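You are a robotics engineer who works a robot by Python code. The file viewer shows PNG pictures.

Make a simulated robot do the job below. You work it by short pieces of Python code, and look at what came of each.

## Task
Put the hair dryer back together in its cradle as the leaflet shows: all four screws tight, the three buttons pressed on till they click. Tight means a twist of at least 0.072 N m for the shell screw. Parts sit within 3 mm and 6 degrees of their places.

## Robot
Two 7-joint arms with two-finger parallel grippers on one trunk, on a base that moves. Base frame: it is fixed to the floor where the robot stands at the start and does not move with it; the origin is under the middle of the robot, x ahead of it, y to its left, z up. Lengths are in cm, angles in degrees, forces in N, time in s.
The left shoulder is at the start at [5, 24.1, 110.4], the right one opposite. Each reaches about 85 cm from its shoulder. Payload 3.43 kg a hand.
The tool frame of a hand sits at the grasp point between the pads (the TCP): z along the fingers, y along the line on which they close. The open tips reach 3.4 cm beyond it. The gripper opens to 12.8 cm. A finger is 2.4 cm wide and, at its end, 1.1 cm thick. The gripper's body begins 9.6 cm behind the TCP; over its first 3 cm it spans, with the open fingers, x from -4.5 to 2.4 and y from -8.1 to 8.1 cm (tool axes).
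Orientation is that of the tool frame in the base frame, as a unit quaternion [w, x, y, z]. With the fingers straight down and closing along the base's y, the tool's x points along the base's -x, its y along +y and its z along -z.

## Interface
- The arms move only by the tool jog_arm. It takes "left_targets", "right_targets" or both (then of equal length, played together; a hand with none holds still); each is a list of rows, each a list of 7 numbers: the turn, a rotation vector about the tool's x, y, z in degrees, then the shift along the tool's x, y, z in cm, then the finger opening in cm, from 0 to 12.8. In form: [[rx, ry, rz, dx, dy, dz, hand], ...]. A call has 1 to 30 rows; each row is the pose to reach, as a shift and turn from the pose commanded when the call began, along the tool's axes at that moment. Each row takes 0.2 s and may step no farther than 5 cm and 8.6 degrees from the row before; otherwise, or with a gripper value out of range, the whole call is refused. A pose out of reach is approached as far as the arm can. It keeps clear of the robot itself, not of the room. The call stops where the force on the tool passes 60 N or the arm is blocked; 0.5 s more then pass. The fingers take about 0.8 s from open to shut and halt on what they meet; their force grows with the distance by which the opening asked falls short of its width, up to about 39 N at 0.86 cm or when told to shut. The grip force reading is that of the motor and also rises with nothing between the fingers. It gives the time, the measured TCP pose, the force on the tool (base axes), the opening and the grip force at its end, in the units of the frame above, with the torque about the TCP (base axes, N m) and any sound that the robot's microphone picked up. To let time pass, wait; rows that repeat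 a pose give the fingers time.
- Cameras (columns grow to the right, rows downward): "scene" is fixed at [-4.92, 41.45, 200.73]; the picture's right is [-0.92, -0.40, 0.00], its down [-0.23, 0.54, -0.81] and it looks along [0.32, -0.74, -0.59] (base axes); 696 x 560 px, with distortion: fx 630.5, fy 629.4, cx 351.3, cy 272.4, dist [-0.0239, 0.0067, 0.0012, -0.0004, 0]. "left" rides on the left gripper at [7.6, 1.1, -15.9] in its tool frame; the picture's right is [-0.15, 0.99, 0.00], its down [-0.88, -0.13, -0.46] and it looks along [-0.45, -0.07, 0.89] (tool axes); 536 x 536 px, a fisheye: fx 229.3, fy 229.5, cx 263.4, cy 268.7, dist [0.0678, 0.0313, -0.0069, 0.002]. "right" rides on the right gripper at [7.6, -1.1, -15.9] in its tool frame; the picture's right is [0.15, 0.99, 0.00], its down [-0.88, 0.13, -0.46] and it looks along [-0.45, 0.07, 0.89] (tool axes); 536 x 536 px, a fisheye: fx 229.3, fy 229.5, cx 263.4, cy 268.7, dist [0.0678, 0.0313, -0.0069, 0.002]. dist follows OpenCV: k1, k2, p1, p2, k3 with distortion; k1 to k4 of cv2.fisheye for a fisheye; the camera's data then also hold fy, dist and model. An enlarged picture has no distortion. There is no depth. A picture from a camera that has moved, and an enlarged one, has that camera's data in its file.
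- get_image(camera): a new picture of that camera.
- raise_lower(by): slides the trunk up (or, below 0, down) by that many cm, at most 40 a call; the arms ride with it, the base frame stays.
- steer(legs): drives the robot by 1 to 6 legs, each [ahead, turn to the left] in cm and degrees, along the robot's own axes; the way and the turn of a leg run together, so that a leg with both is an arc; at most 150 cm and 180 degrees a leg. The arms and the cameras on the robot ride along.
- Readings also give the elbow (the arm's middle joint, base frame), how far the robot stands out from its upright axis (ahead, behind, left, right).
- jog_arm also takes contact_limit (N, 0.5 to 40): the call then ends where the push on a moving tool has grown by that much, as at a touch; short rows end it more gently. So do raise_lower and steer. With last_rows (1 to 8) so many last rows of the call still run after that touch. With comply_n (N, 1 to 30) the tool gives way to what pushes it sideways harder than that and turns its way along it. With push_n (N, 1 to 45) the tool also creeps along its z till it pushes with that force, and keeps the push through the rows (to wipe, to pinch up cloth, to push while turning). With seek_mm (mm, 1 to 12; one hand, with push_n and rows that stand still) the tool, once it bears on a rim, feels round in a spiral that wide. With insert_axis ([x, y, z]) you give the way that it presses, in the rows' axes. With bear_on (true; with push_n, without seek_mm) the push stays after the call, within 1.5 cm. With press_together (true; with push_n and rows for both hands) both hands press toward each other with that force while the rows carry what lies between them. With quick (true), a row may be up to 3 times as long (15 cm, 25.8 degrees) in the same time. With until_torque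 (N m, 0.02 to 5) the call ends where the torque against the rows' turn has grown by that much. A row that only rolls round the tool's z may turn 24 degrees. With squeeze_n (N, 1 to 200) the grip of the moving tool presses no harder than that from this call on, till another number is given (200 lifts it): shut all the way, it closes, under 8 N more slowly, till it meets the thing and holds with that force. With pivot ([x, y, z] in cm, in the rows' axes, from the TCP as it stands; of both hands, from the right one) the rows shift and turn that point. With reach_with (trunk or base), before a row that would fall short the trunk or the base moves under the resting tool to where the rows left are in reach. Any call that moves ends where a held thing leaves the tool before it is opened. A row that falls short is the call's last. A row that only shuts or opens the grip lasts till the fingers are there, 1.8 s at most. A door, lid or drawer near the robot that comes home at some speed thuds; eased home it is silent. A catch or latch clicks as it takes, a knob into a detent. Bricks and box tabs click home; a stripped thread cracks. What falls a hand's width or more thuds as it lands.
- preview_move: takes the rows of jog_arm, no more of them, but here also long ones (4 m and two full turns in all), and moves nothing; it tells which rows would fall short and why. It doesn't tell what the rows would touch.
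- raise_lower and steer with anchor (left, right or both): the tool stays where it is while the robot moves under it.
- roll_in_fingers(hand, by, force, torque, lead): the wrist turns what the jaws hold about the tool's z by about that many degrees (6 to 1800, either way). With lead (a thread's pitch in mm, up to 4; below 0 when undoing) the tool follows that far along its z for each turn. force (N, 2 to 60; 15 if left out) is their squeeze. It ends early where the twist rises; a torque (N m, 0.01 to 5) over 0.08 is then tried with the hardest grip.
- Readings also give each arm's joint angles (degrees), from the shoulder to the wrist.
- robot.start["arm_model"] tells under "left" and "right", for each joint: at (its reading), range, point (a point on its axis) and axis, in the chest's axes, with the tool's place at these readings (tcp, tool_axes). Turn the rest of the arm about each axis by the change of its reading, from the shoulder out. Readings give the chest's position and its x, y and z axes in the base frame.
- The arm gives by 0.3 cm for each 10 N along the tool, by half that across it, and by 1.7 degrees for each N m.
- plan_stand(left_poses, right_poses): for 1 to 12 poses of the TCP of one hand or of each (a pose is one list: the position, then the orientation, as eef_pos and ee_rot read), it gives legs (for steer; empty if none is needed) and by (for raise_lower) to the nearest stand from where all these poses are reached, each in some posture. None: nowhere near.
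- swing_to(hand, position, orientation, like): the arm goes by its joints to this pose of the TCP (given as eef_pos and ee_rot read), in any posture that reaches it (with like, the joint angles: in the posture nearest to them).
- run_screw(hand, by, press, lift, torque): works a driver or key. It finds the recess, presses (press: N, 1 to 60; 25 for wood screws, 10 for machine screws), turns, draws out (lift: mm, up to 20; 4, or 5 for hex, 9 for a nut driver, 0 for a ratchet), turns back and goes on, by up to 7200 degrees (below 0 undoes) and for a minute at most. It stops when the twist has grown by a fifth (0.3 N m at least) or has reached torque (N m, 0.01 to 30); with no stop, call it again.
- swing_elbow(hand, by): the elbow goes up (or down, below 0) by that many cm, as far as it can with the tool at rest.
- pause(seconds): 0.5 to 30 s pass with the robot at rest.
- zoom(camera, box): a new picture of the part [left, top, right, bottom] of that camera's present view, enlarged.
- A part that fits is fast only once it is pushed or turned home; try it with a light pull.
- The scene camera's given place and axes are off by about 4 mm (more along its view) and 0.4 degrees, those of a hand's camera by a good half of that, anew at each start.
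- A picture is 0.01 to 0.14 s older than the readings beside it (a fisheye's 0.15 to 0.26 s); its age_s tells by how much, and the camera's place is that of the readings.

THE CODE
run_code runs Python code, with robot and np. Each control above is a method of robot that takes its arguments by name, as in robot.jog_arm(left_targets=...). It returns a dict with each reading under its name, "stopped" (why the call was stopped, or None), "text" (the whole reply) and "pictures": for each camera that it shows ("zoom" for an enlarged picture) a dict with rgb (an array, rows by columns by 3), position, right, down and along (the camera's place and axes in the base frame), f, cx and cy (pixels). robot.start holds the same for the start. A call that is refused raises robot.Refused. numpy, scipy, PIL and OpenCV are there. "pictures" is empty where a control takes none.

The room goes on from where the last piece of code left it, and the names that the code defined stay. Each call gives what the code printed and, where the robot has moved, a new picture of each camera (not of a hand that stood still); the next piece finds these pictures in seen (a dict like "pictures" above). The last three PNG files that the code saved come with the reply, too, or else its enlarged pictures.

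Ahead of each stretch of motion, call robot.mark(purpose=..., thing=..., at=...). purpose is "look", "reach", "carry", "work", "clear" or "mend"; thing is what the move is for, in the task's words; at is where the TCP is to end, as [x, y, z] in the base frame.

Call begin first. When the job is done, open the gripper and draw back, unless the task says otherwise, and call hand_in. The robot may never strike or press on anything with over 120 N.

Request:
begin()

```text
The code runs in /workdir/runs/start0.
time: 0.0
left_eef_pos: [43.93, -3.28, 114.88]
left_ee_rot: [0.0, -0.001, 1.0, 0.0]
left_wrist_force: [0.0, 0.4, -0.4]
left_torque: [-0.01, 0.0, 0.03]
left_finger_gap: 12.82
left_grip_force: 0.1
left_joint angles: [124.5, -1.1, -87.7, 58.3, -60.3, 108.4, -114.9]
left_elbow: [30.5, 21.46, 127.9]
right_eef_pos: [31.17, -40.41, 112.11]
right_ee_rot: [0.0, 0.0, 1.0, 0.0]
right_wrist_force: [0.3, -0.2, 0.3]
right_torque: [0.02, 0.0, 0.06]
right_finger_gap: 12.79
right_grip_force: 0.0
right_joint angles: [9.8, 121.8, 16.3, 105.8, 128.9, -104.0, 22.7]
right_elbow: [3.8, -50.2, 127.35]
trunk travel left (down, up): [-27.5, 12.6]
robot x, y, heading: [0.06, 0.09, -0.1]
stands out: [48.4, 28.0, 29.3, 57.3]
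chest position: [-0.01, -0.06, 110.35]
chest axes: [[1.0, 0.0, 0.0], [0.0, 1.0, 0.0], [0.0, 0.0, 1.0]]
at 0 s; pictures: scene, right, left
```

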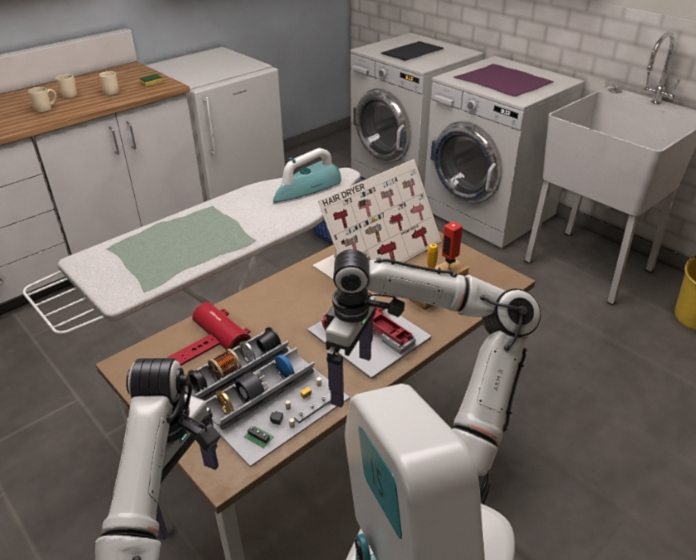

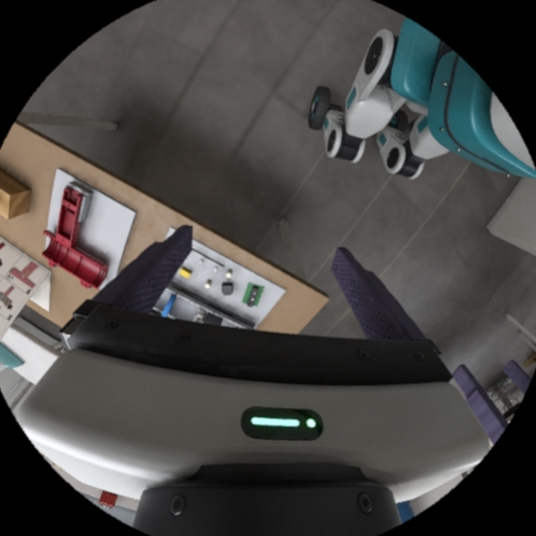

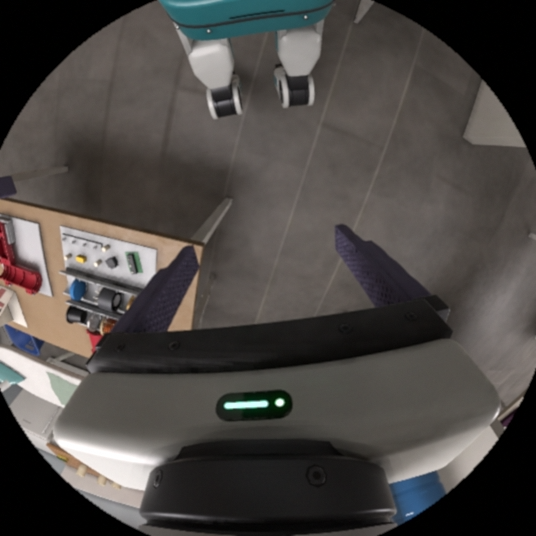

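```python
from PIL import Image
import cv2, json
print(robot.start.keys())
print(robot.start['arm_model'])
for k,v in robot.start['pictures'].items():
    print(k,{a:b for a,b in v.items() if a!='rgb'})
def save(p,name,scale=1):
    im=Image.fromarray(p['rgb'] if isinstance(p,dict) else p)
    if scale!=1: im=im.resize((int(im.width*scale),int(im.height*scale)),Image.LANCZOS)
    im.save(name)
z1=robot.zoom(camera='scene',box=[310,150,450,290])['pictures']['zoom']; save(z1,'z1.png')
z2=robot.zoom(camera='scene',box=[160,290,350,480])['pictures']['zoom']; save(z2,'z2.png')
z3=robot.zoom(camera='scene',box=[300,210,480,390])['pictures']['zoom']; save(z3,'z3.png')
print({a:b for a,b in z1.items() if a!='rgb'}, z1['rgb'].shape)
```

```text
dict_keys(['stopped', 'text', 'time', 'left_eef_pos', 'left_ee_rot', 'left_wrist_force', 'left_torque', 'left_finger_gap', 'left_grip_force', 'left_joint angles', 'left_elbow', 'right_eef_pos', 'right_ee_rot', 'right_wrist_force', 'right_torque', 'right_finger_gap', 'right_grip_force', 'right_joint angles', 'right_elbow', 'trunk travel left (down, up)', 'robot x, y, heading', 'stands out', 'chest position', 'chest axes', 'pictures', 'arm_model'])
{'left': {'at': [124.48, -1.15, -87.73, 58.28, -60.28, 108.4, -114.93], 'range': [[-66.0, 170.0], [-23.0, 147.0], [-147.0, 147.0], [2.0, 144.0], [-164.0, 164.0], [-115.0, 115.0], [-172.0, 172.0]], 'point': [[5.0, 17.67, 0.0], [5.0, 24.11, 0.0], [12.66, 23.93, 5.26], [30.47, 21.5, 17.59], [35.76, 14.25, 21.56], [43.92, -3.29, 28.0], [43.92, -3.3, 22.5]], 'axis': [[0.0, -1.0, 0.0], [-0.5662, 0.0, 0.8243], [-0.8241, 0.02, -0.5661], [0.5651, -0.0396, -0.8241], [-0.4003, 0.8603, -0.3158], [0.9067, 0.4218, -0.0001], [0.0001, 0.0001, 1.0]], 'slides': [False, False, False, False, False, False, False], 'tcp':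 [43.92, -3.3, 4.4], 'tool_axes': [[-1.0, -0.0003, 0.0001], [-0.0003, 1.0, -0.0001], [-0.0001, -0.0001, -1.0]]}, 'right': {'at': [9.79, 121.83, 16.33, 105.85, 128.86, -103.97, 22.71], 'range': [[-66.0, 170.0], [-23.0, 147.0], [-147.0, 147.0], [2.0, 144.0], [-164.0, 164.0], [-115.0, 115.0], [-172.0, 172.0]], 'point': [[5.0, -17.68, 0.0], [5.0, -24.12, 0.0], [4.17, -32.02, 4.83], [4.03, -50.16, 16.91], [12.95, -48.11, 20.44], [31.21, -40.47, 25.37], [31.21, -40.47, 19.87]], 'axis': [[0.0, -1.0, 0.0], [-0.9854, 0.0, -0.17], [-0.0897, -0.8496, 0.5197], [-0.4157, 0.5061, 0.7557], [0.8951, 0.3747, 0.2415], [0.3861, -0.9224, 0.0], [0.0, 0.0, -1.0]], 'slides': [False, False, False, False, False, False, False], 'tcp': [31.21, -40.47, 1.77], 'tool_axes': [[-1.0, -0.0001, 0.0], [-0.0001, 1.0, 0.0], [0.0, 0.0, -1.0]]}}
scene {'position': array([ -4.92,  41.45, 200.73]), 'right': array([-0.9164, -0.4002,  0.    ]), 'down': array([-0.2349,  0.538 , -0.8096]), 'along': array([ 0.324 , -0.7419, -0.587 ]), 'f': 630.5, 'cx': 351.3, 'cy': 272.4, 'fy': 629.4, 'dist': array([-0.0239,  0.0067,  0.0012, -0.0004,  0.    ]), 'model': 'radial', 'age_s': 0.068}
right {'position': array([ 23.6 , -41.78, 128.2 ]), 'right': array([-1.448e-01,  9.895e-01, -3.000e-04]), 'down': array([0.8805, 0.1289, 0.4562]), 'along': array([ 0.4514,  0.0658, -0.8899]), 'f': 229.3, 'cx': 263.4, 'cy': 268.7, 'fy': 229.5, 'dist': array([ 0.0678,  0.0313, -0.0069,  0.002 ]), 'model': 'fisheye', 'age_s': 0.225}
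left {'position': array([ 36.34,  -2.06, 130.63]), 'right': array([1.463e-01, 9.893e-01, 1.000e-04]), 'down': array([ 0.88  , -0.1302,  0.4568]), 'along': array([ 0.4519, -0.0668, -0.8896]), 'f': 229.3, 'cx': 263.4, 'cy': 268.7, 'fy': 229.5, 'dist': array([ 0.0678,  0.0313, -0.0069,  0.002 ]), 'model': 'fisheye', 'age_s': 0.252}
{'position': array([ -4.92,  41.45, 200.73]), 'right': array([-0.9164, -0.4002,  0.    ]), 'down': array([-0.2349,  0.538 , -0.8096]), 'along': array([ 0.324 , -0.7419, -0.587 ]), 'f': 2520.0, 'cx': 232.9, 'cy': 491.3, 'age_s': 0.068} (562, 696, 3)
at 0 s; pictures: z1.png, z2.png, z3.png
```

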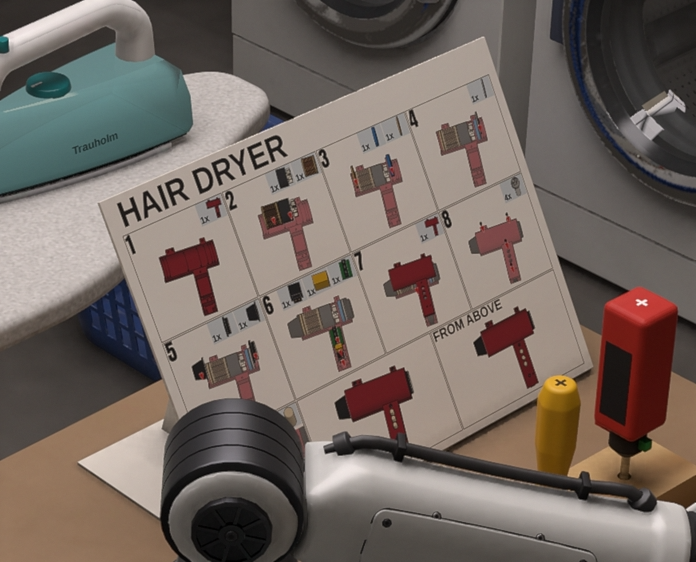

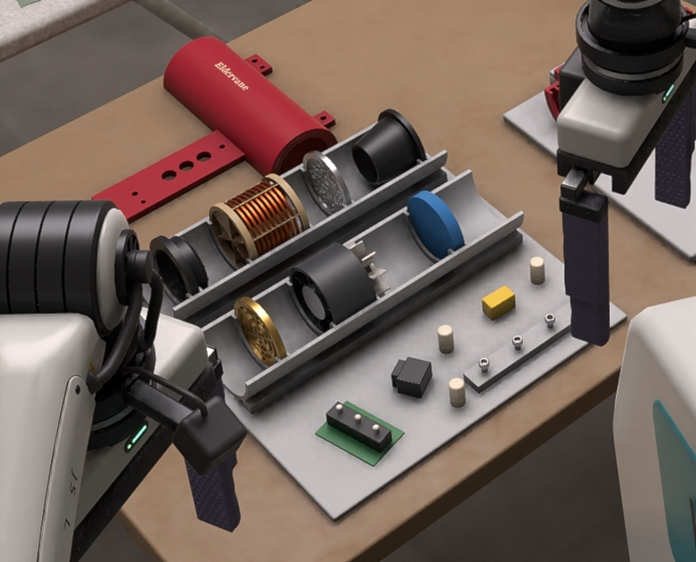

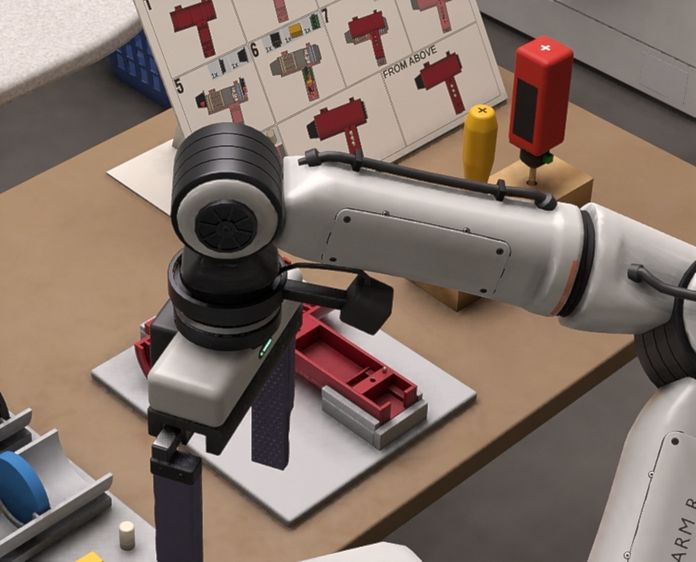

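```python
def zoom(cam,box,name=None,scale=1):
    p=robot.zoom(camera=cam,box=list(box))['pictures']['zoom']
    if name: save(p,name,scale)
    return p
za=zoom('scene',[320,175,390,235],'z1.png',1.5)
zb=zoom('scene',[365,160,435,220],'z2.png',1.5)
zc=zoom('scene',[330,205,400,265],'z3.png',1.5)
print(za['f'],za['rgb'].shape)
```

```text
5882.5 (562, 696, 3)
at 0 s; pictures: z1.png, z2.png, z3.png
```

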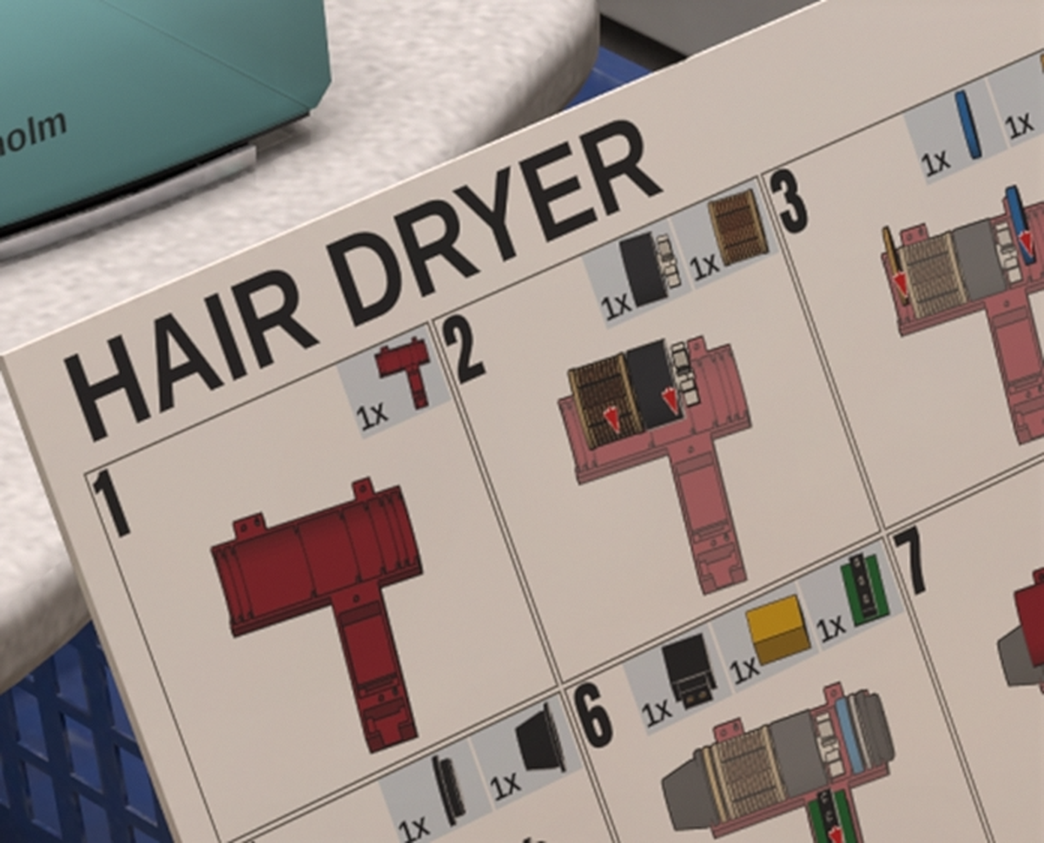

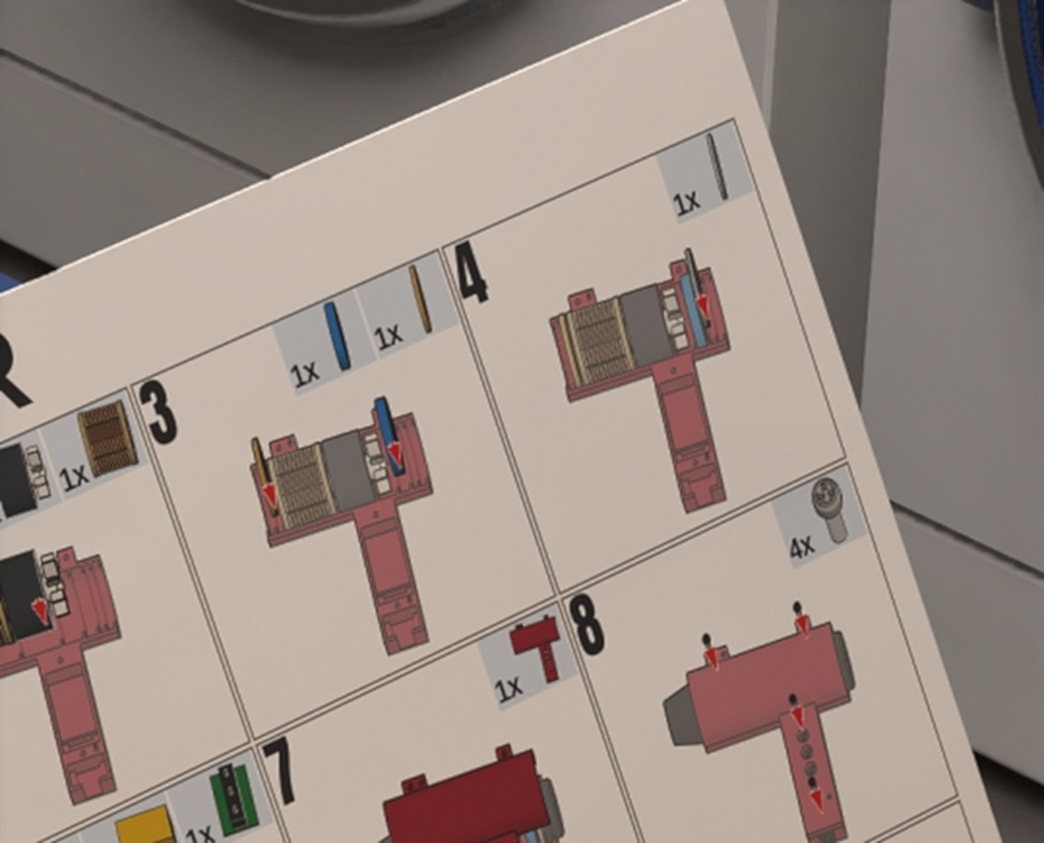

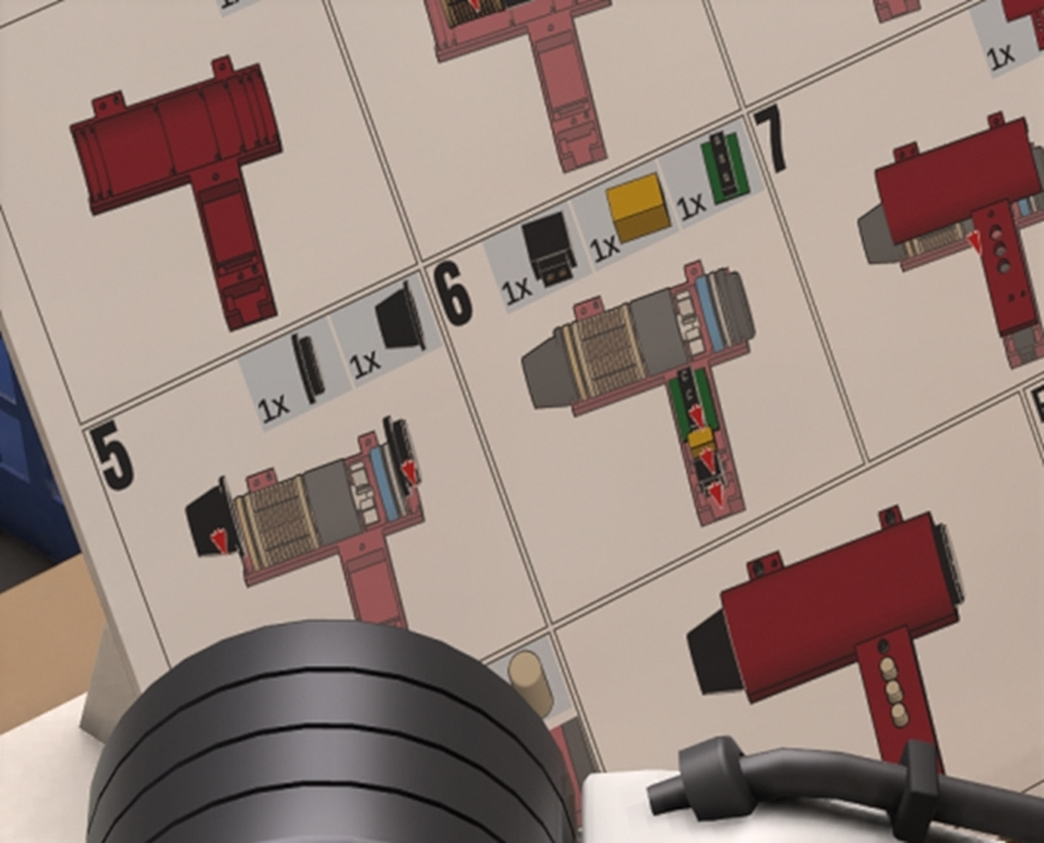

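```python
from scipy.spatial.transform import Rotation as Rot
from scipy.optimize import least_squares
np.set_printoptions(precision=3,suppress=True,linewidth=160)
def camR(p): 
    M=np.array([p['right'],p['down'],p['along']],float)
    U,S,Vt=np.linalg.svd(M); return U@Vt
def proj(p,P):
    P=np.atleast_2d(np.array(P,float)); Q=(P-p['position'])@camR(p).T
    fx=p['f']; fy=p.get('fy',fx); m=p.get('model')
    if m=='fisheye':
        r=np.hypot(Q[:,0],Q[:,1]); th=np.arctan2(r,Q[:,2]); k=p['dist']
        td=th*(1+k[0]*th**2+k[1]*th**4+k[2]*th**6+k[3]*th**8)
        s=td/np.maximum(r,1e-9); x=Q[:,0]*s; y=Q[:,1]*s
    else:
        x=Q[:,0]/Q[:,2]; y=Q[:,1]/Q[:,2]
        if m=='radial':
            k1,k2,p1,p2,k3=p['dist']; r2=x*x+y*y; rad=1+k1*r2+k2*r2**2+k3*r2**3
            x,y=x*rad+2*p1*x*y+p2*(r2+2*x*x), y*rad+p1*(r2+2*y*y)+2*p2*x*y
    return np.stack([fx*x+p['cx'],fy*y+p['cy']],1)
def ray(p,uv):
    fx=p['f']; fy=p.get('fy',fx); m=p.get('model')
    x=(uv[0]-p['cx'])/fx; y=(uv[1]-p['cy'])/fy
    if m=='fisheye':
        td=np.hypot(x,y); th=td; k=p['dist']
        for i in range(30):
            f=th*(1+k[0]*th**2+k[1]*th**4+k[2]*th**6+k[3]*th**8)-td
            df=1+3*k[0]*th**2+5*k[1]*th**4+7*k[2]*th**6+9*k[3]*th**8
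            th-=f/df
        d=np.array([np.sin(th)*x/max(td,1e-9),np.sin(th)*y/max(td,1e-9),np.cos(th)])
    else:
        if m=='radial':
            K=np.array([[fx,0,p['cx']],[0,fy,p['cy']],[0,0,1]])
            x,y=cv2.undistortPoints(np.array([[uv]],float),K,np.array(p['dist']))[0,0]
        d=np.array([x,y,1.]); d/=np.linalg.norm(d)
    return camR(p).T@d
def onz(p,uv,z):
    d=ray(p,uv); t=(z-p['position'][2])/d[2]; return p['position']+t*d
def tri(obs):
    A=np.zeros((3,3)); b=np.zeros(3)
    for p,uv in obs:
        d=ray(p,uv); M=np.eye(3)-np.outer(d,d); A+=M; b+=M@p['position']
    X=np.linalg.solve(A,b)
    res=[np.linalg.norm(np.cross(X-p['position'],ray(p,uv))) for p,uv in obs]
    return X,np.array(res)
S0=robot.start['pictures']
zr=zoom('right',[20,150,160,310],'z1.png',1.5)
zr2=zoom('right',[140,210,340,350],'z2.png',1.5)
zl=zoom('left',[40,200,220,370],'z3.png',1.5)
for z in (zr,zr2,zl): print({a:b for a,b in z.items() if a!='rgb'}, z['rgb'].shape)
print(tri([(S0['scene'],(218,512)),(S0['right'],(329,298)),(S0['left'],(203,245))]))
print(tri([(S0['scene'],(251,466)),(S0['right'],(286,290)),(S0['left'],(157,250))]))
```

```text
{'position': array([ 23.6 , -41.78, 128.2 ]), 'right': array([-0.145,  0.99 , -0.   ]), 'down': array([0.88 , 0.129, 0.456]), 'along': array([ 0.451,  0.066, -0.89 ]), 'f': 471.2, 'cx': 762.0, 'cy': 394.0, 'age_s': 0.225} (536, 536, 3)
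{'position': array([ 23.6 , -41.78, 128.2 ]), 'right': array([-0.145,  0.99 , -0.   ]), 'down': array([0.88 , 0.129, 0.456]), 'along': array([ 0.451,  0.066, -0.89 ]), 'f': 559.3, 'cx': 336.8, 'cy': 235.5, 'age_s': 0.225} (536, 536, 3)
{'position': array([ 36.34,  -2.06, 130.63]), 'right': array([0.146, 0.989, 0.   ]), 'down': array([ 0.88 , -0.13 ,  0.457]), 'along': array([ 0.452, -0.067, -0.89 ]), 'f': 458.0, 'cx': 623.5, 'cy': 219.2, 'age_s': 0.252} (536, 536, 3)
(array([ 53.831, -19.785,  79.265]), array([0.591, 0.582, 0.231]))
(array([ 52.632, -31.874,  80.402]), array([0.52 , 0.217, 0.449]))
at 0 s; pictures: z1.png, z2.png, z3.png
```

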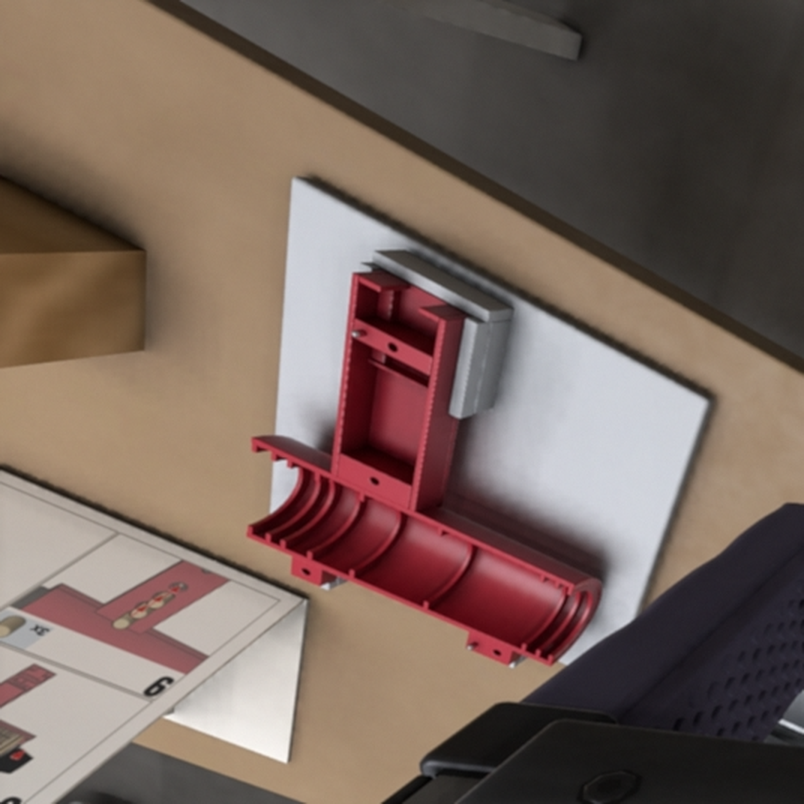

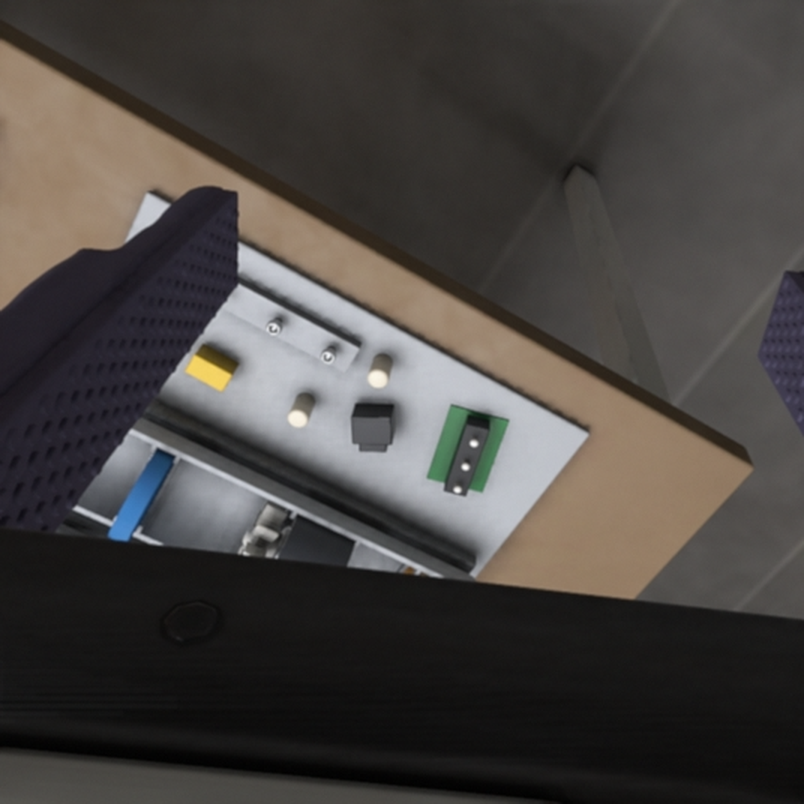

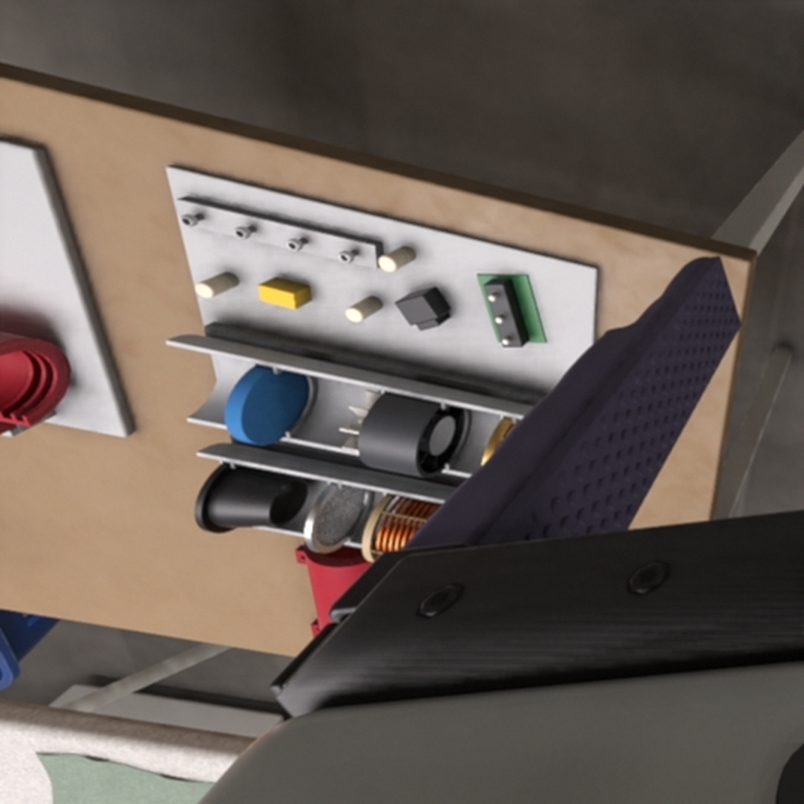

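```python
s=1/1.5
def sc(u,v,k=1.5): return ((u+0.5)/k-0.5,(v+0.5)/k-0.5)
A,ra=tri([(z2,(337,519)),(zr2,sc(590,432)),(zl,sc(598,267))]);print(A,ra)
B,rb=tri([(z2,(626,315)),(zr2,sc(148,191)),(zl,sc(167,165))]);print(B,rb)
C,rc=tri([(z3,(290,524)),(zr,sc(712,399)),(zl,sc(42,145))]);print(C,rc)
D,rd=tri([(z3,(476,396)),(zr,sc(293,177))]);print(D,rd)
E,re_=tri([(z3,(92,373)),(zl,sc(127,434))]);print(E,re_)
print(np.degrees(np.arctan2(*(A-D)[[1,0]])),np.degrees(np.arctan2(*(E-C)[[1,0]])))
for nm,uv in dict(tblFL=(218,512),tblBL=(96,364),tblFR=(536,285),tblBR=(443,222)).items():
    print(nm,onz(S0['scene'],uv,79.5))
for nm,uv,z in [('pcb',(358,425),81),('sock',(412,372),81),('cap',(498,297),81),('motor',(335,285),84),('heater',(258,215),84),('blue',(435,222),84),('gold',(260,330),84),('mesh',(326,182),84),('ring',(180,268),84),('nozzle',(388,147),84),('topshell',(245,105),82),('tophandle',(120,200),80.5)]:
    print(nm,onz(z2,uv,z))
print('edriver base',onz(z3,(533,182),86), 'yellow',onz(z3,(480,110),95))
print('leaflet',onz(z3,(107,173),79.7),onz(z3,(508,100),79.7))
```

```text
[ 52.498 -31.777  80.531] [0.544 0.272 0.529]
[ 40.425 -60.704  79.802] [0.394 0.149 0.349]
[ 37.849 -69.497  79.352] [0.46  0.244 0.43 ]
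[ 28.195 -91.741  79.876] [0.118 0.118]
[ 62.752 -81.732  78.434] [0.042 0.042]
67.93723704595844 -26.16317693362403
tblFL [ 53.076 -19.668  79.5  ]
tblBL [108.918 -44.669  79.5  ]
tblFR [   5.175 -129.122   79.5  ]
tblBR [  43.705 -154.364   79.5  ]
pcb [ 55.166 -40.553  81.   ]
sock [ 53.87  -47.201  81.   ]
cap [ 51.129 -57.655  81.   ]
motor [ 63.164 -50.822  84.   ]
heater [ 73.906 -55.442  84.   ]
blue [ 58.969 -60.997  84.   ]
gold [ 66.247 -43.889  84.   ]
mesh [ 70.57  -61.574  84.   ]
ring [ 76.509 -47.184  84.   ]
nozzle [ 67.742 -67.986  84.   ]
topshell [ 84.817 -69.592  82.   ]
tophandle [ 89.123 -54.899  80.5  ]
edriver base [  31.098 -117.869   86.   ] yellow [  36.453 -114.985   95.   ]
leaflet [  75.216 -110.018   79.7  ] [  40.172 -140.839   79.7  ]
at 0 s; pictures: none, as the robot has not moved
```

```python
print(onz(S0['left'],(224,118),5),onz(S0['left'],(297,106),5))
print(tri([(S0['left'],(224,112)),(S0['right'],(402,170))]))
print(tri([(S0['left'],(297,100)),(S0['right'],(345,150))]))
zb1=zoom('left',[130,0,370,150],'z1.png',1.5)
zb2=zoom('right',[290,10,530,230],'z2.png',1.5)
zt=zoom('scene',[410,210,490,310],'z3.png',1.5)
```

```text
[ 12.634 -18.67    5.   ] [12.093 18.546  5.   ]
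(array([21.75 , -8.899, 74.283]), array([2.584, 2.584]))
(array([ -0.549,  26.583, -64.47 ]), array([6.529, 6.529]))
at 0 s; pictures: z1.png, z2.png, z3.png
```

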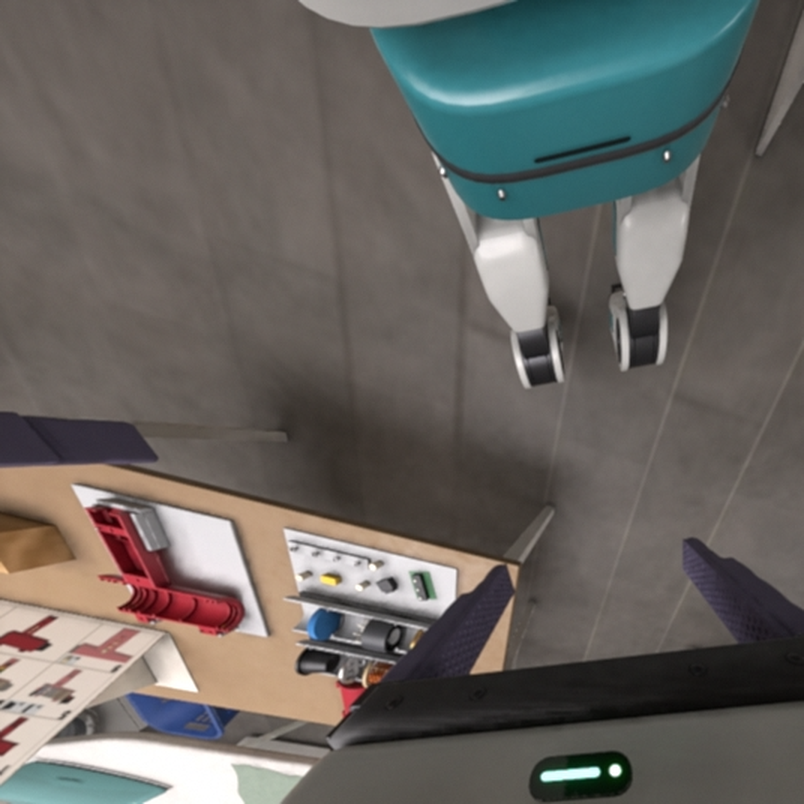

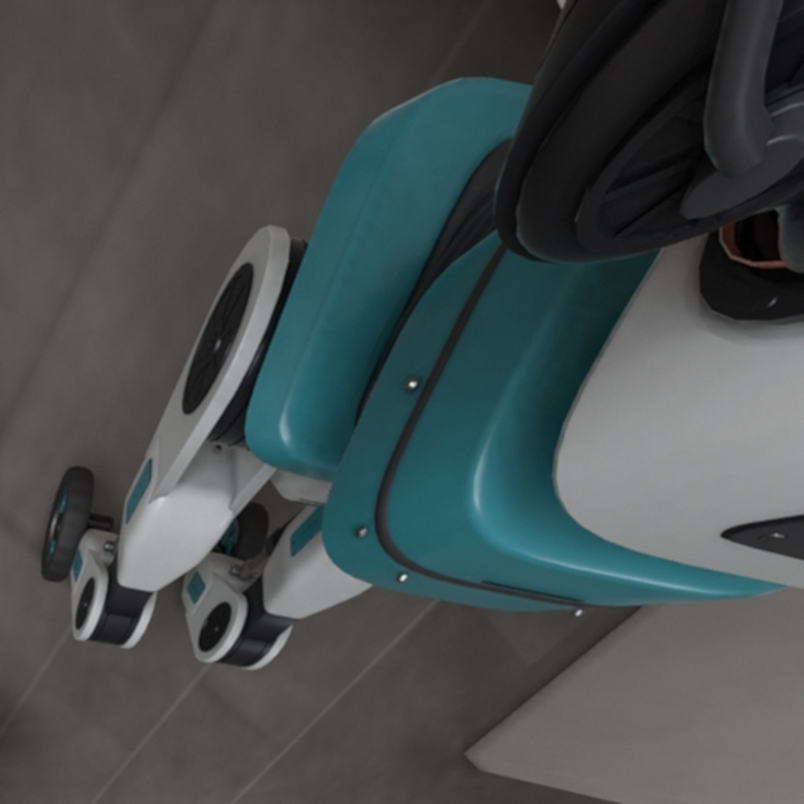

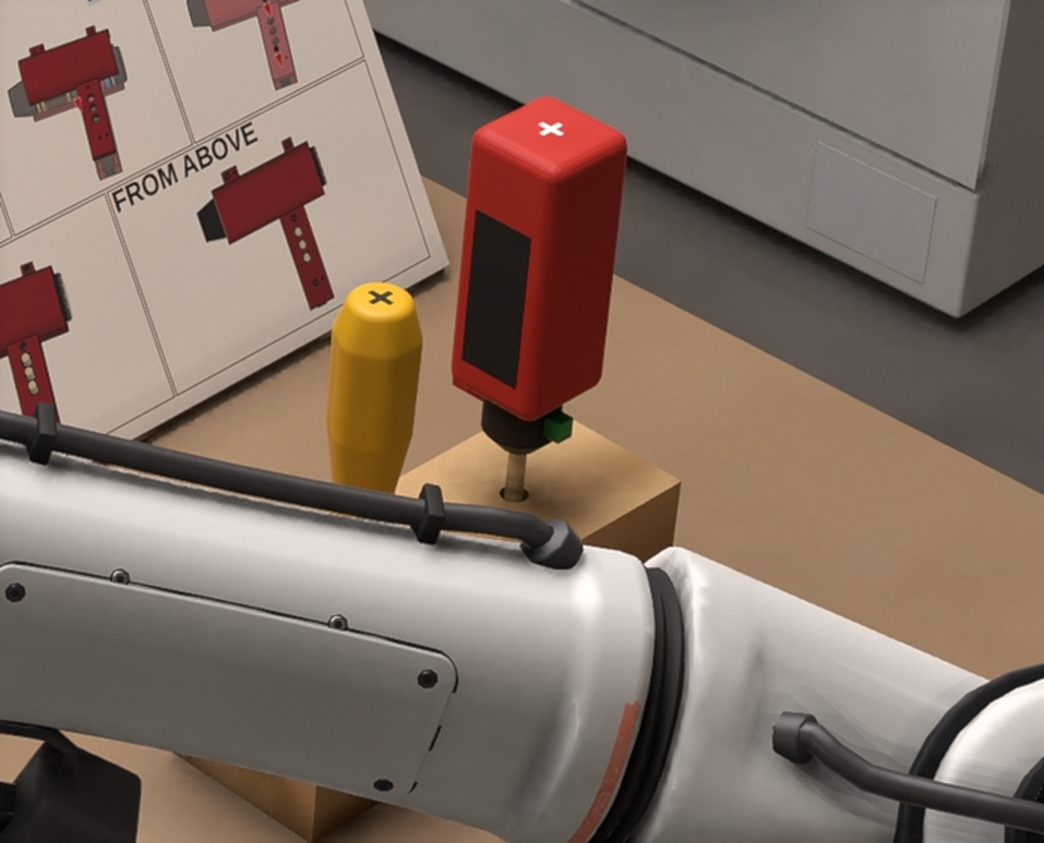

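```python
zp1=zoom('scene',[160,295,260,380],'z1.png',1.7)
zp2=zoom('scene',[205,320,315,420],'z2.png',1.7)
zp3=zoom('scene',[235,370,340,460],'z3.png',1.7)
```

```text
at 0 s; pictures: z1.png, z2.png, z3.png
```

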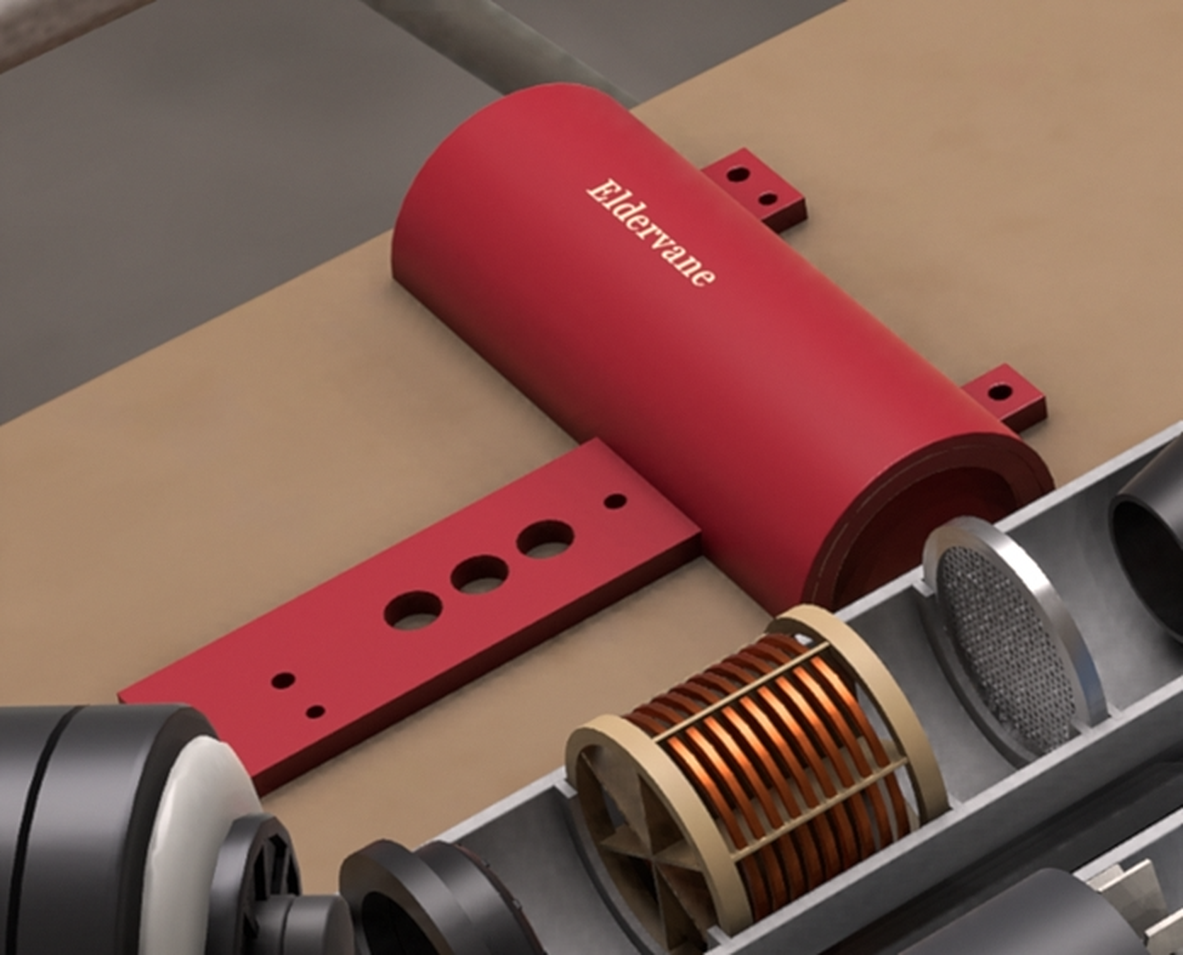

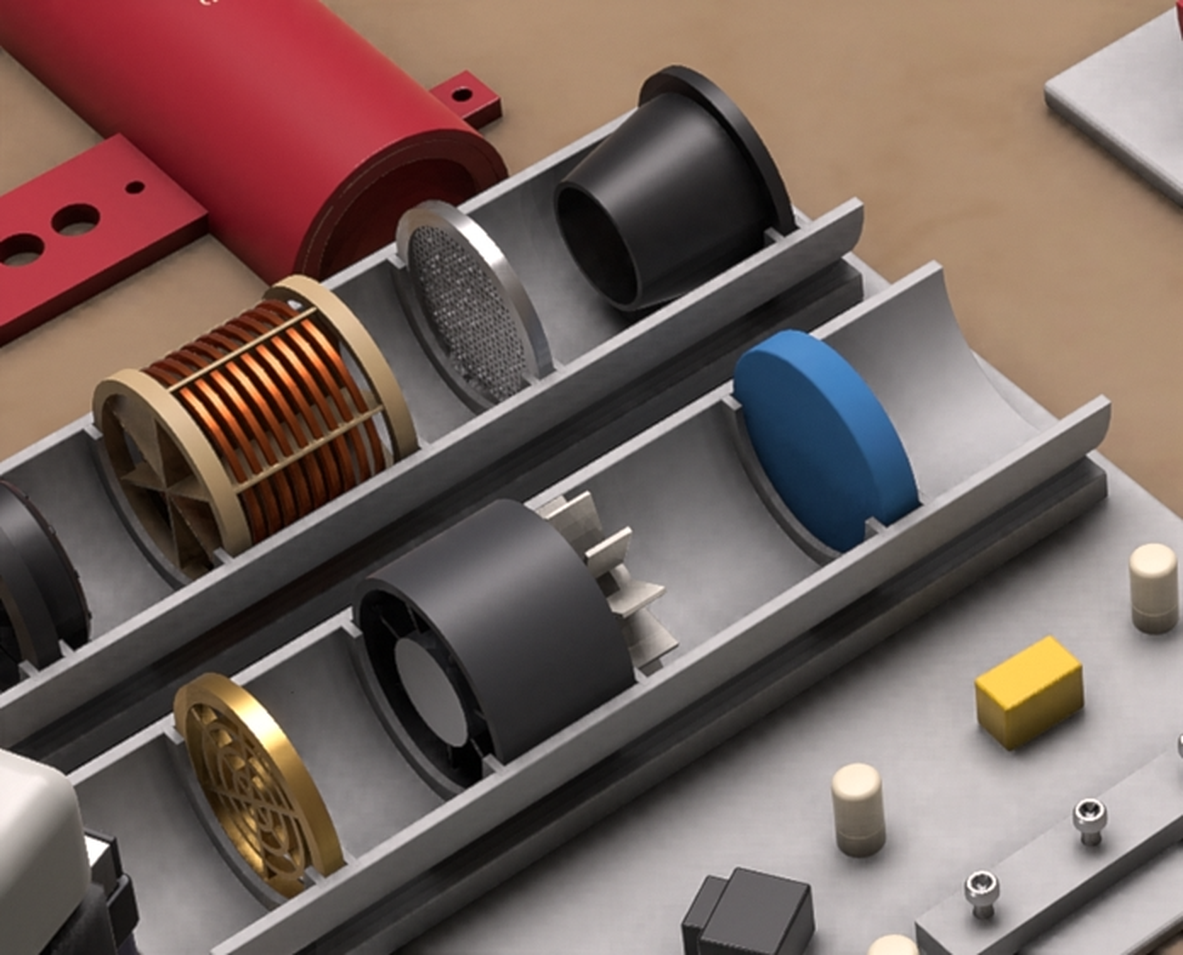

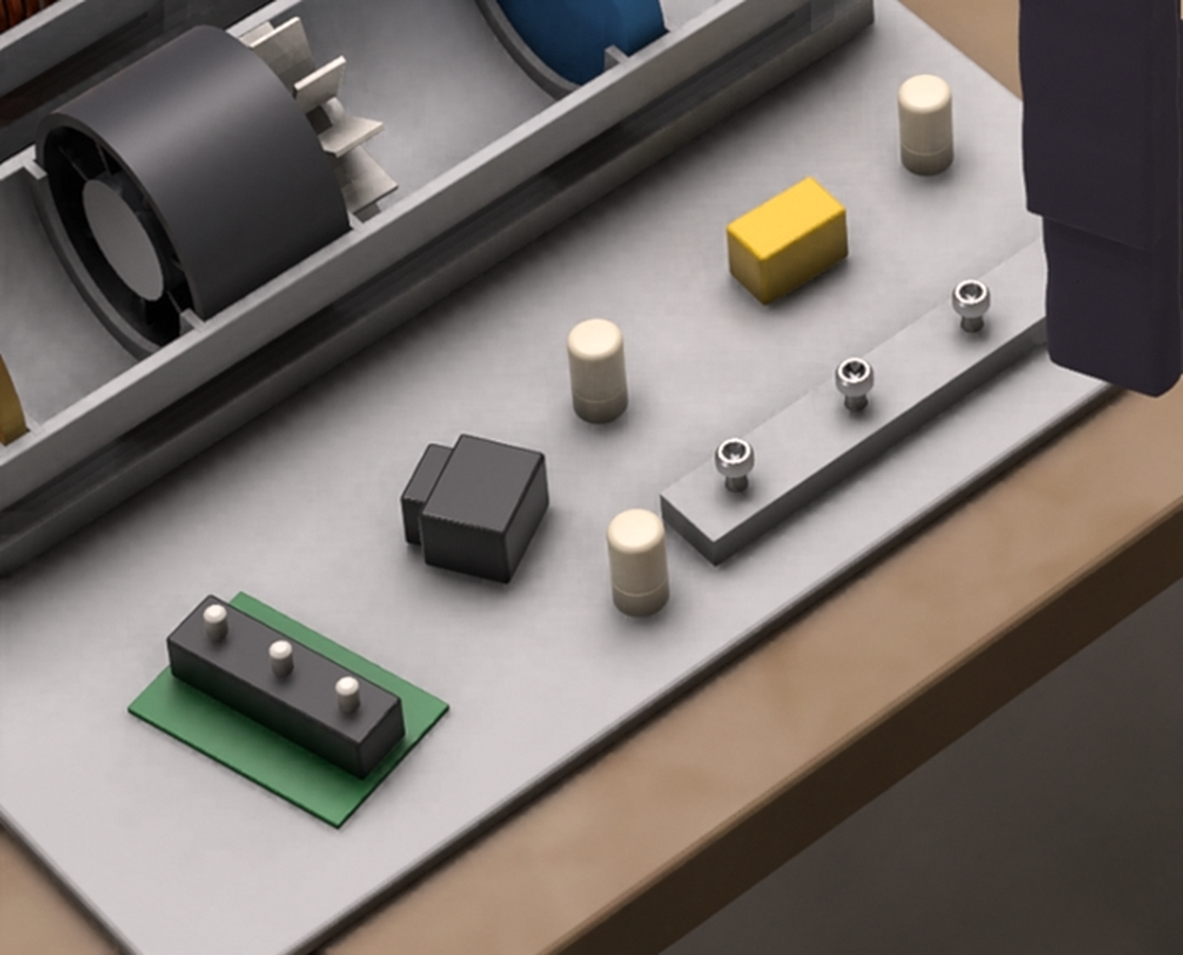

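```python
print(tri([(zb1,sc(501,193)),(zb2,sc(403,577))]))
print(tri([(zb1,sc(667,155)),(zb2,sc(579,612))]))
print(tri([(zb1,sc(444,171)),(zb2,sc(362,531))]))
print(tri([(zb1,sc(535,161)),(zb2,sc(483,583))]))
print('knee',tri([(zb1,sc(540,385)),(zb2,sc(110,645))]))
print('belly low',onz(zb1,sc(570,209),80),onz(zb1,sc(570,209),75),onz(zb1,sc(570,209),70))
AM=robot.start['arm_model']
def fk(hand,q):
    m=AM[hand]; R=np.eye(3); t=np.zeros(3); pts=[]
    for i in range(7):
        a=np.array(m['axis'][i]); a=a/np.linalg.norm(a); p=np.array(m['point'][i])
        pts.append(R@p+t)
        Ri=Rot.from_rotvec(a*np.radians(q[i]-m['at'][i])).as_matrix()
        t=R@(p-Ri@p)+t; R=R@Ri
    return R@np.array(m['tcp'])+t, R@np.array(m['tool_axes']).T, np.array(pts)
for h in ('left','right'):
    p,R,pts=fk(h,AM[h]['at']); print(h,p,R,np.linalg.norm(pts[3]-pts[1]),np.linalg.norm(pts[5]-pts[3]))
th=np.radians(-23.6); U=np.array([np.cos(th),np.sin(th),0]); V=np.array([-np.sin(th),np.cos(th),0])
def W(u,v,z): return U*u+V*v+np.array([0,0,z])
def T(P): P=np.array(P); return np.stack([P@U,P@V,P[...,2]],-1)
def Rdown(yaw): # tool x points to heading yaw+180 (yaw=0: camera on the robot's side)
    return Rot.from_euler('z',yaw,degrees=True).as_matrix()@np.diag([-1.,1,-1])
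def quat(R): q=Rot.from_matrix(R).as_quat(); return [float(q[3]),float(q[0]),float(q[1]),float(q[2])]
def q2R(q): return Rot.from_quat([q[1],q[2],q[3],q[0]]).as_matrix()
def pose(P,R): return [float(x) for x in P]+quat(R)
Rd=Rdown(-23.6)
print(robot.plan_stand(left_poses=[pose(W(78,-21,86),Rd),pose(W(90,-21,86),Rd),pose(W(90,-12,86),Rd),pose(W(83,-55,88),Rd),pose(W(83,-68,88),Rd),pose(W(66,-64,88),Rd)]))
print(robot.plan_stand(left_poses=[pose(W(105,-30,83),Rd),pose(W(90,-21,86),Rd),pose(W(90,-12,86),Rd),pose(W(83,-55,88),Rd),pose(W(83,-68,88),Rd),pose(W(66,-64,88),Rd)]))
```

```text
(array([13.682, -7.442, 90.467]), array([0.11, 0.11]))
(array([13.857,  7.948, 90.724]), array([0.129, 0.129]))
(array([ 11.475, -12.267,  90.257]), array([0.161, 0.161]))
(array([13.855, -3.722, 93.054]), array([0.116, 0.116]))
knee (array([ 19.359, -13.052,  44.841]), array([0.38, 0.38]))
belly low [10.341 -1.044 80.   ] [ 7.773 -0.944 75.   ] [ 5.205 -0.844 70.   ]
left [43.92 -3.3   4.4 ] [[-1. -0. -0.]
 [-0.  1. -0.]
 [ 0. -0. -1.]] 31.063501090508133 30.06351110565764
right [ 31.21 -40.47   1.77] [[-1. -0.  0.]
 [-0.  1.  0.]
 [ 0.  0. -1.]] 31.06397592067055 30.070252742536102
{'stopped': None, 'text': 'legs: [[0.0, -77.5], [69.15, 0.0], [0.0, 47.5]]\nby: 0.0', 'legs': [[0.0, -77.5], [69.15, 0.0], [0.0, 47.5]], 'by': 0.0, 'pictures': {}}
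{'stopped': None, 'text': 'legs: [[0.0, -71.6], [47.43, 0.0], [0.0, -18.4]]\nby: 0.0', 'legs': [[0.0, -71.6], [47.43, 0.0], [0.0, -18.4]], 'by': 0.0, 'pictures': {}}
at 0 s; pictures: scene
```

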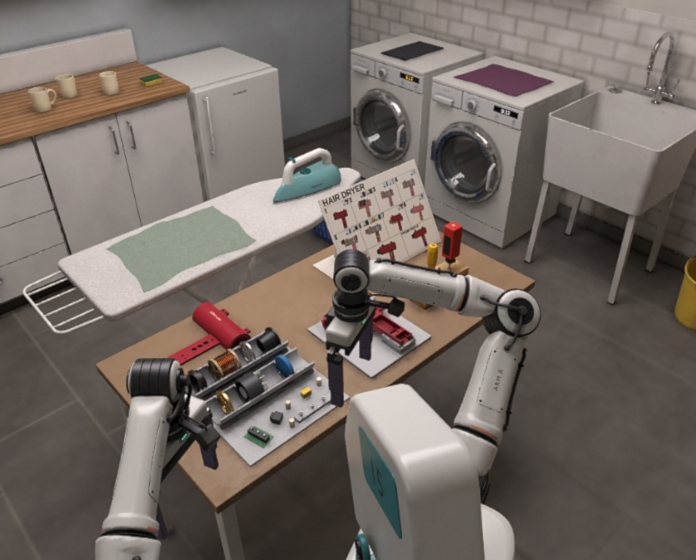

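```python
X,r=tri([(zr2,sc(752,463)),(zl,sc(755,251))]); print('corner',X,T(X),r)
for p,uv in [(zr,sc(150,0)),(zr,sc(803,372)),(zr2,sc(0,42)),(zl,sc(0,78))]:
    print(T(onz(p,uv,79.5)))
# block corner: top near-left corner
for z in (85,86,87): 
    Pb=onz(zt,sc(514,494),z); print(z,T(Pb))
    # top of the driver on the same vertical
    d=ray(zt,sc(551,128)); o=zt['position']; t=((Pb-o)[:2]@d[:2])/(d[:2]@d[:2]); print('  top',T(o+t*d))
print('block bottom corner',T(onz(zt,sc(314,840),79.5)), T(onz(zr,sc(144,350),79.5)),T(onz(zr,sc(145,251),79.5)))
print(T(tri([(zt,sc(314,840)),(zr,sc(145,251))])[0]))
print('leaflet top corners')
for b,t_ in [((173,430),(99,203)),((593,369),(486,38))]:
    Pb=onz(z1,b,80); print(T(Pb), T(onz(z1,t_,100)),T(onz(z1,t_,105)))
```

```text
corner [ 54.146 -19.484  78.8  ] [57.417  3.823 78.8  ] [0.554 0.554]
[ 57.457 -80.385  79.5  ]
[ 57.601 -43.645  79.5  ]
[ 57.917 -49.304  79.5  ]
[ 57.538 -49.259  79.5  ]
85 [ 76.54  -96.495  85.   ]
  top [ 76.653 -96.412 101.075]
86 [ 75.697 -95.35   86.   ]
  top [ 75.809 -95.268 101.936]
87 [ 74.853 -94.205  87.   ]
  top [ 74.964 -94.123 102.797]
block bottom corner [ 72.191 -80.969  79.5  ] [ 79.221 -81.003  79.5  ] [ 72.188 -80.839  79.5  ]
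[ 72.699 -81.614  78.803]
leaflet top corners
[110.955 -79.415  80.   ] [117.3   -77.432 100.   ] [110.43 -71.8  105.  ]
[  93.012 -112.623   80.   ] [ 116.539 -122.726  100.   ] [ 109.707 -114.847  105.   ]
at 0 s; pictures: none, as the robot has not moved
```

```python
print(tri([(S0['left'],(464,141)),(S0['right'],(487,229))]))
print(onz(S0['left'],(355,22),0))
zb3=zoom('left',[330,0,536,200],'z1.png',1.2)
```

```text
(array([ 31.701, 123.214,   3.263]), array([0.299, 0.299]))
[-33.41   56.611   0.   ]
at 0 s; pictures: z1.png
```

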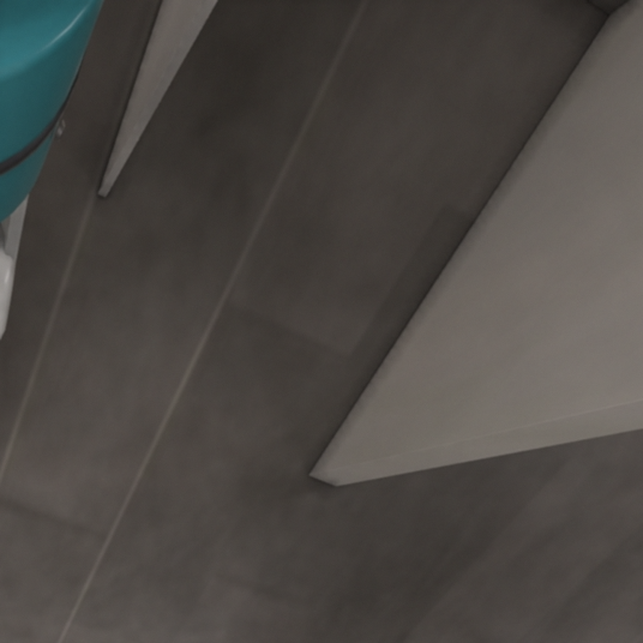

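```python
def show(r,keys=None):
    for k in (keys or ['stopped','time','left_eef_pos','left_ee_rot','left_wrist_force','left_finger_gap','left_joint angles','right_eef_pos','right_ee_rot','right_wrist_force','right_finger_gap','right_joint angles','robot x, y, heading','chest position']):
        print(k,r.get(k))
robot.mark(purpose='reach',thing='hair dryer parts on the table',at=[float(x) for x in W(79,-58,115)])
r=robot.steer(legs=[[0,-98],[42,0],[26,74.5],[3,0]])
print(r['text'])
last=r
```

```text
time: 10.9
left_eef_pos: [46.38, -85.25, 114.9]
left_ee_rot: [0.0, 0.205, 0.979, 0.0]
left_wrist_force: [-0.9, 0.5, -0.1]
left_torque: [0.0, -0.05, 0.01]
left_finger_gap: 12.82
left_grip_force: 0.0
left_joint angles: [124.5, -1.2, -87.6, 58.2, -60.3, 108.5, -114.9]
left_elbow: [43.74, -57.18, 128.01]
right_eef_pos: [19.84, -114.21, 112.18]
right_ee_rot: [0.001, 0.205, 0.979, 0.0]
right_wrist_force: [-0.5, -0.8, 0.3]
right_torque: [0.01, 0.01, 0.0]
right_finger_gap: 12.79
right_grip_force: 0.1
right_joint angles: [9.8, 121.8, 16.3, 105.9, 128.8, -103.9, 22.7]
right_elbow: [-8.9, -112.43, 127.05]
trunk travel left (down, up): [-27.5, 12.6]
robot x, y, heading: [7.65, -64.18, -23.8]
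stands out: [48.4, 28.0, 29.3, 57.3]
chest position: [7.44, -64.63, 110.38]
chest axes: [[0.9153, -0.4029, 0.0004], [0.4029, 0.9153, 0.0], [-0.0003, 0.0002, 1.0]]
at 11 s; pictures: scene, right, left
```

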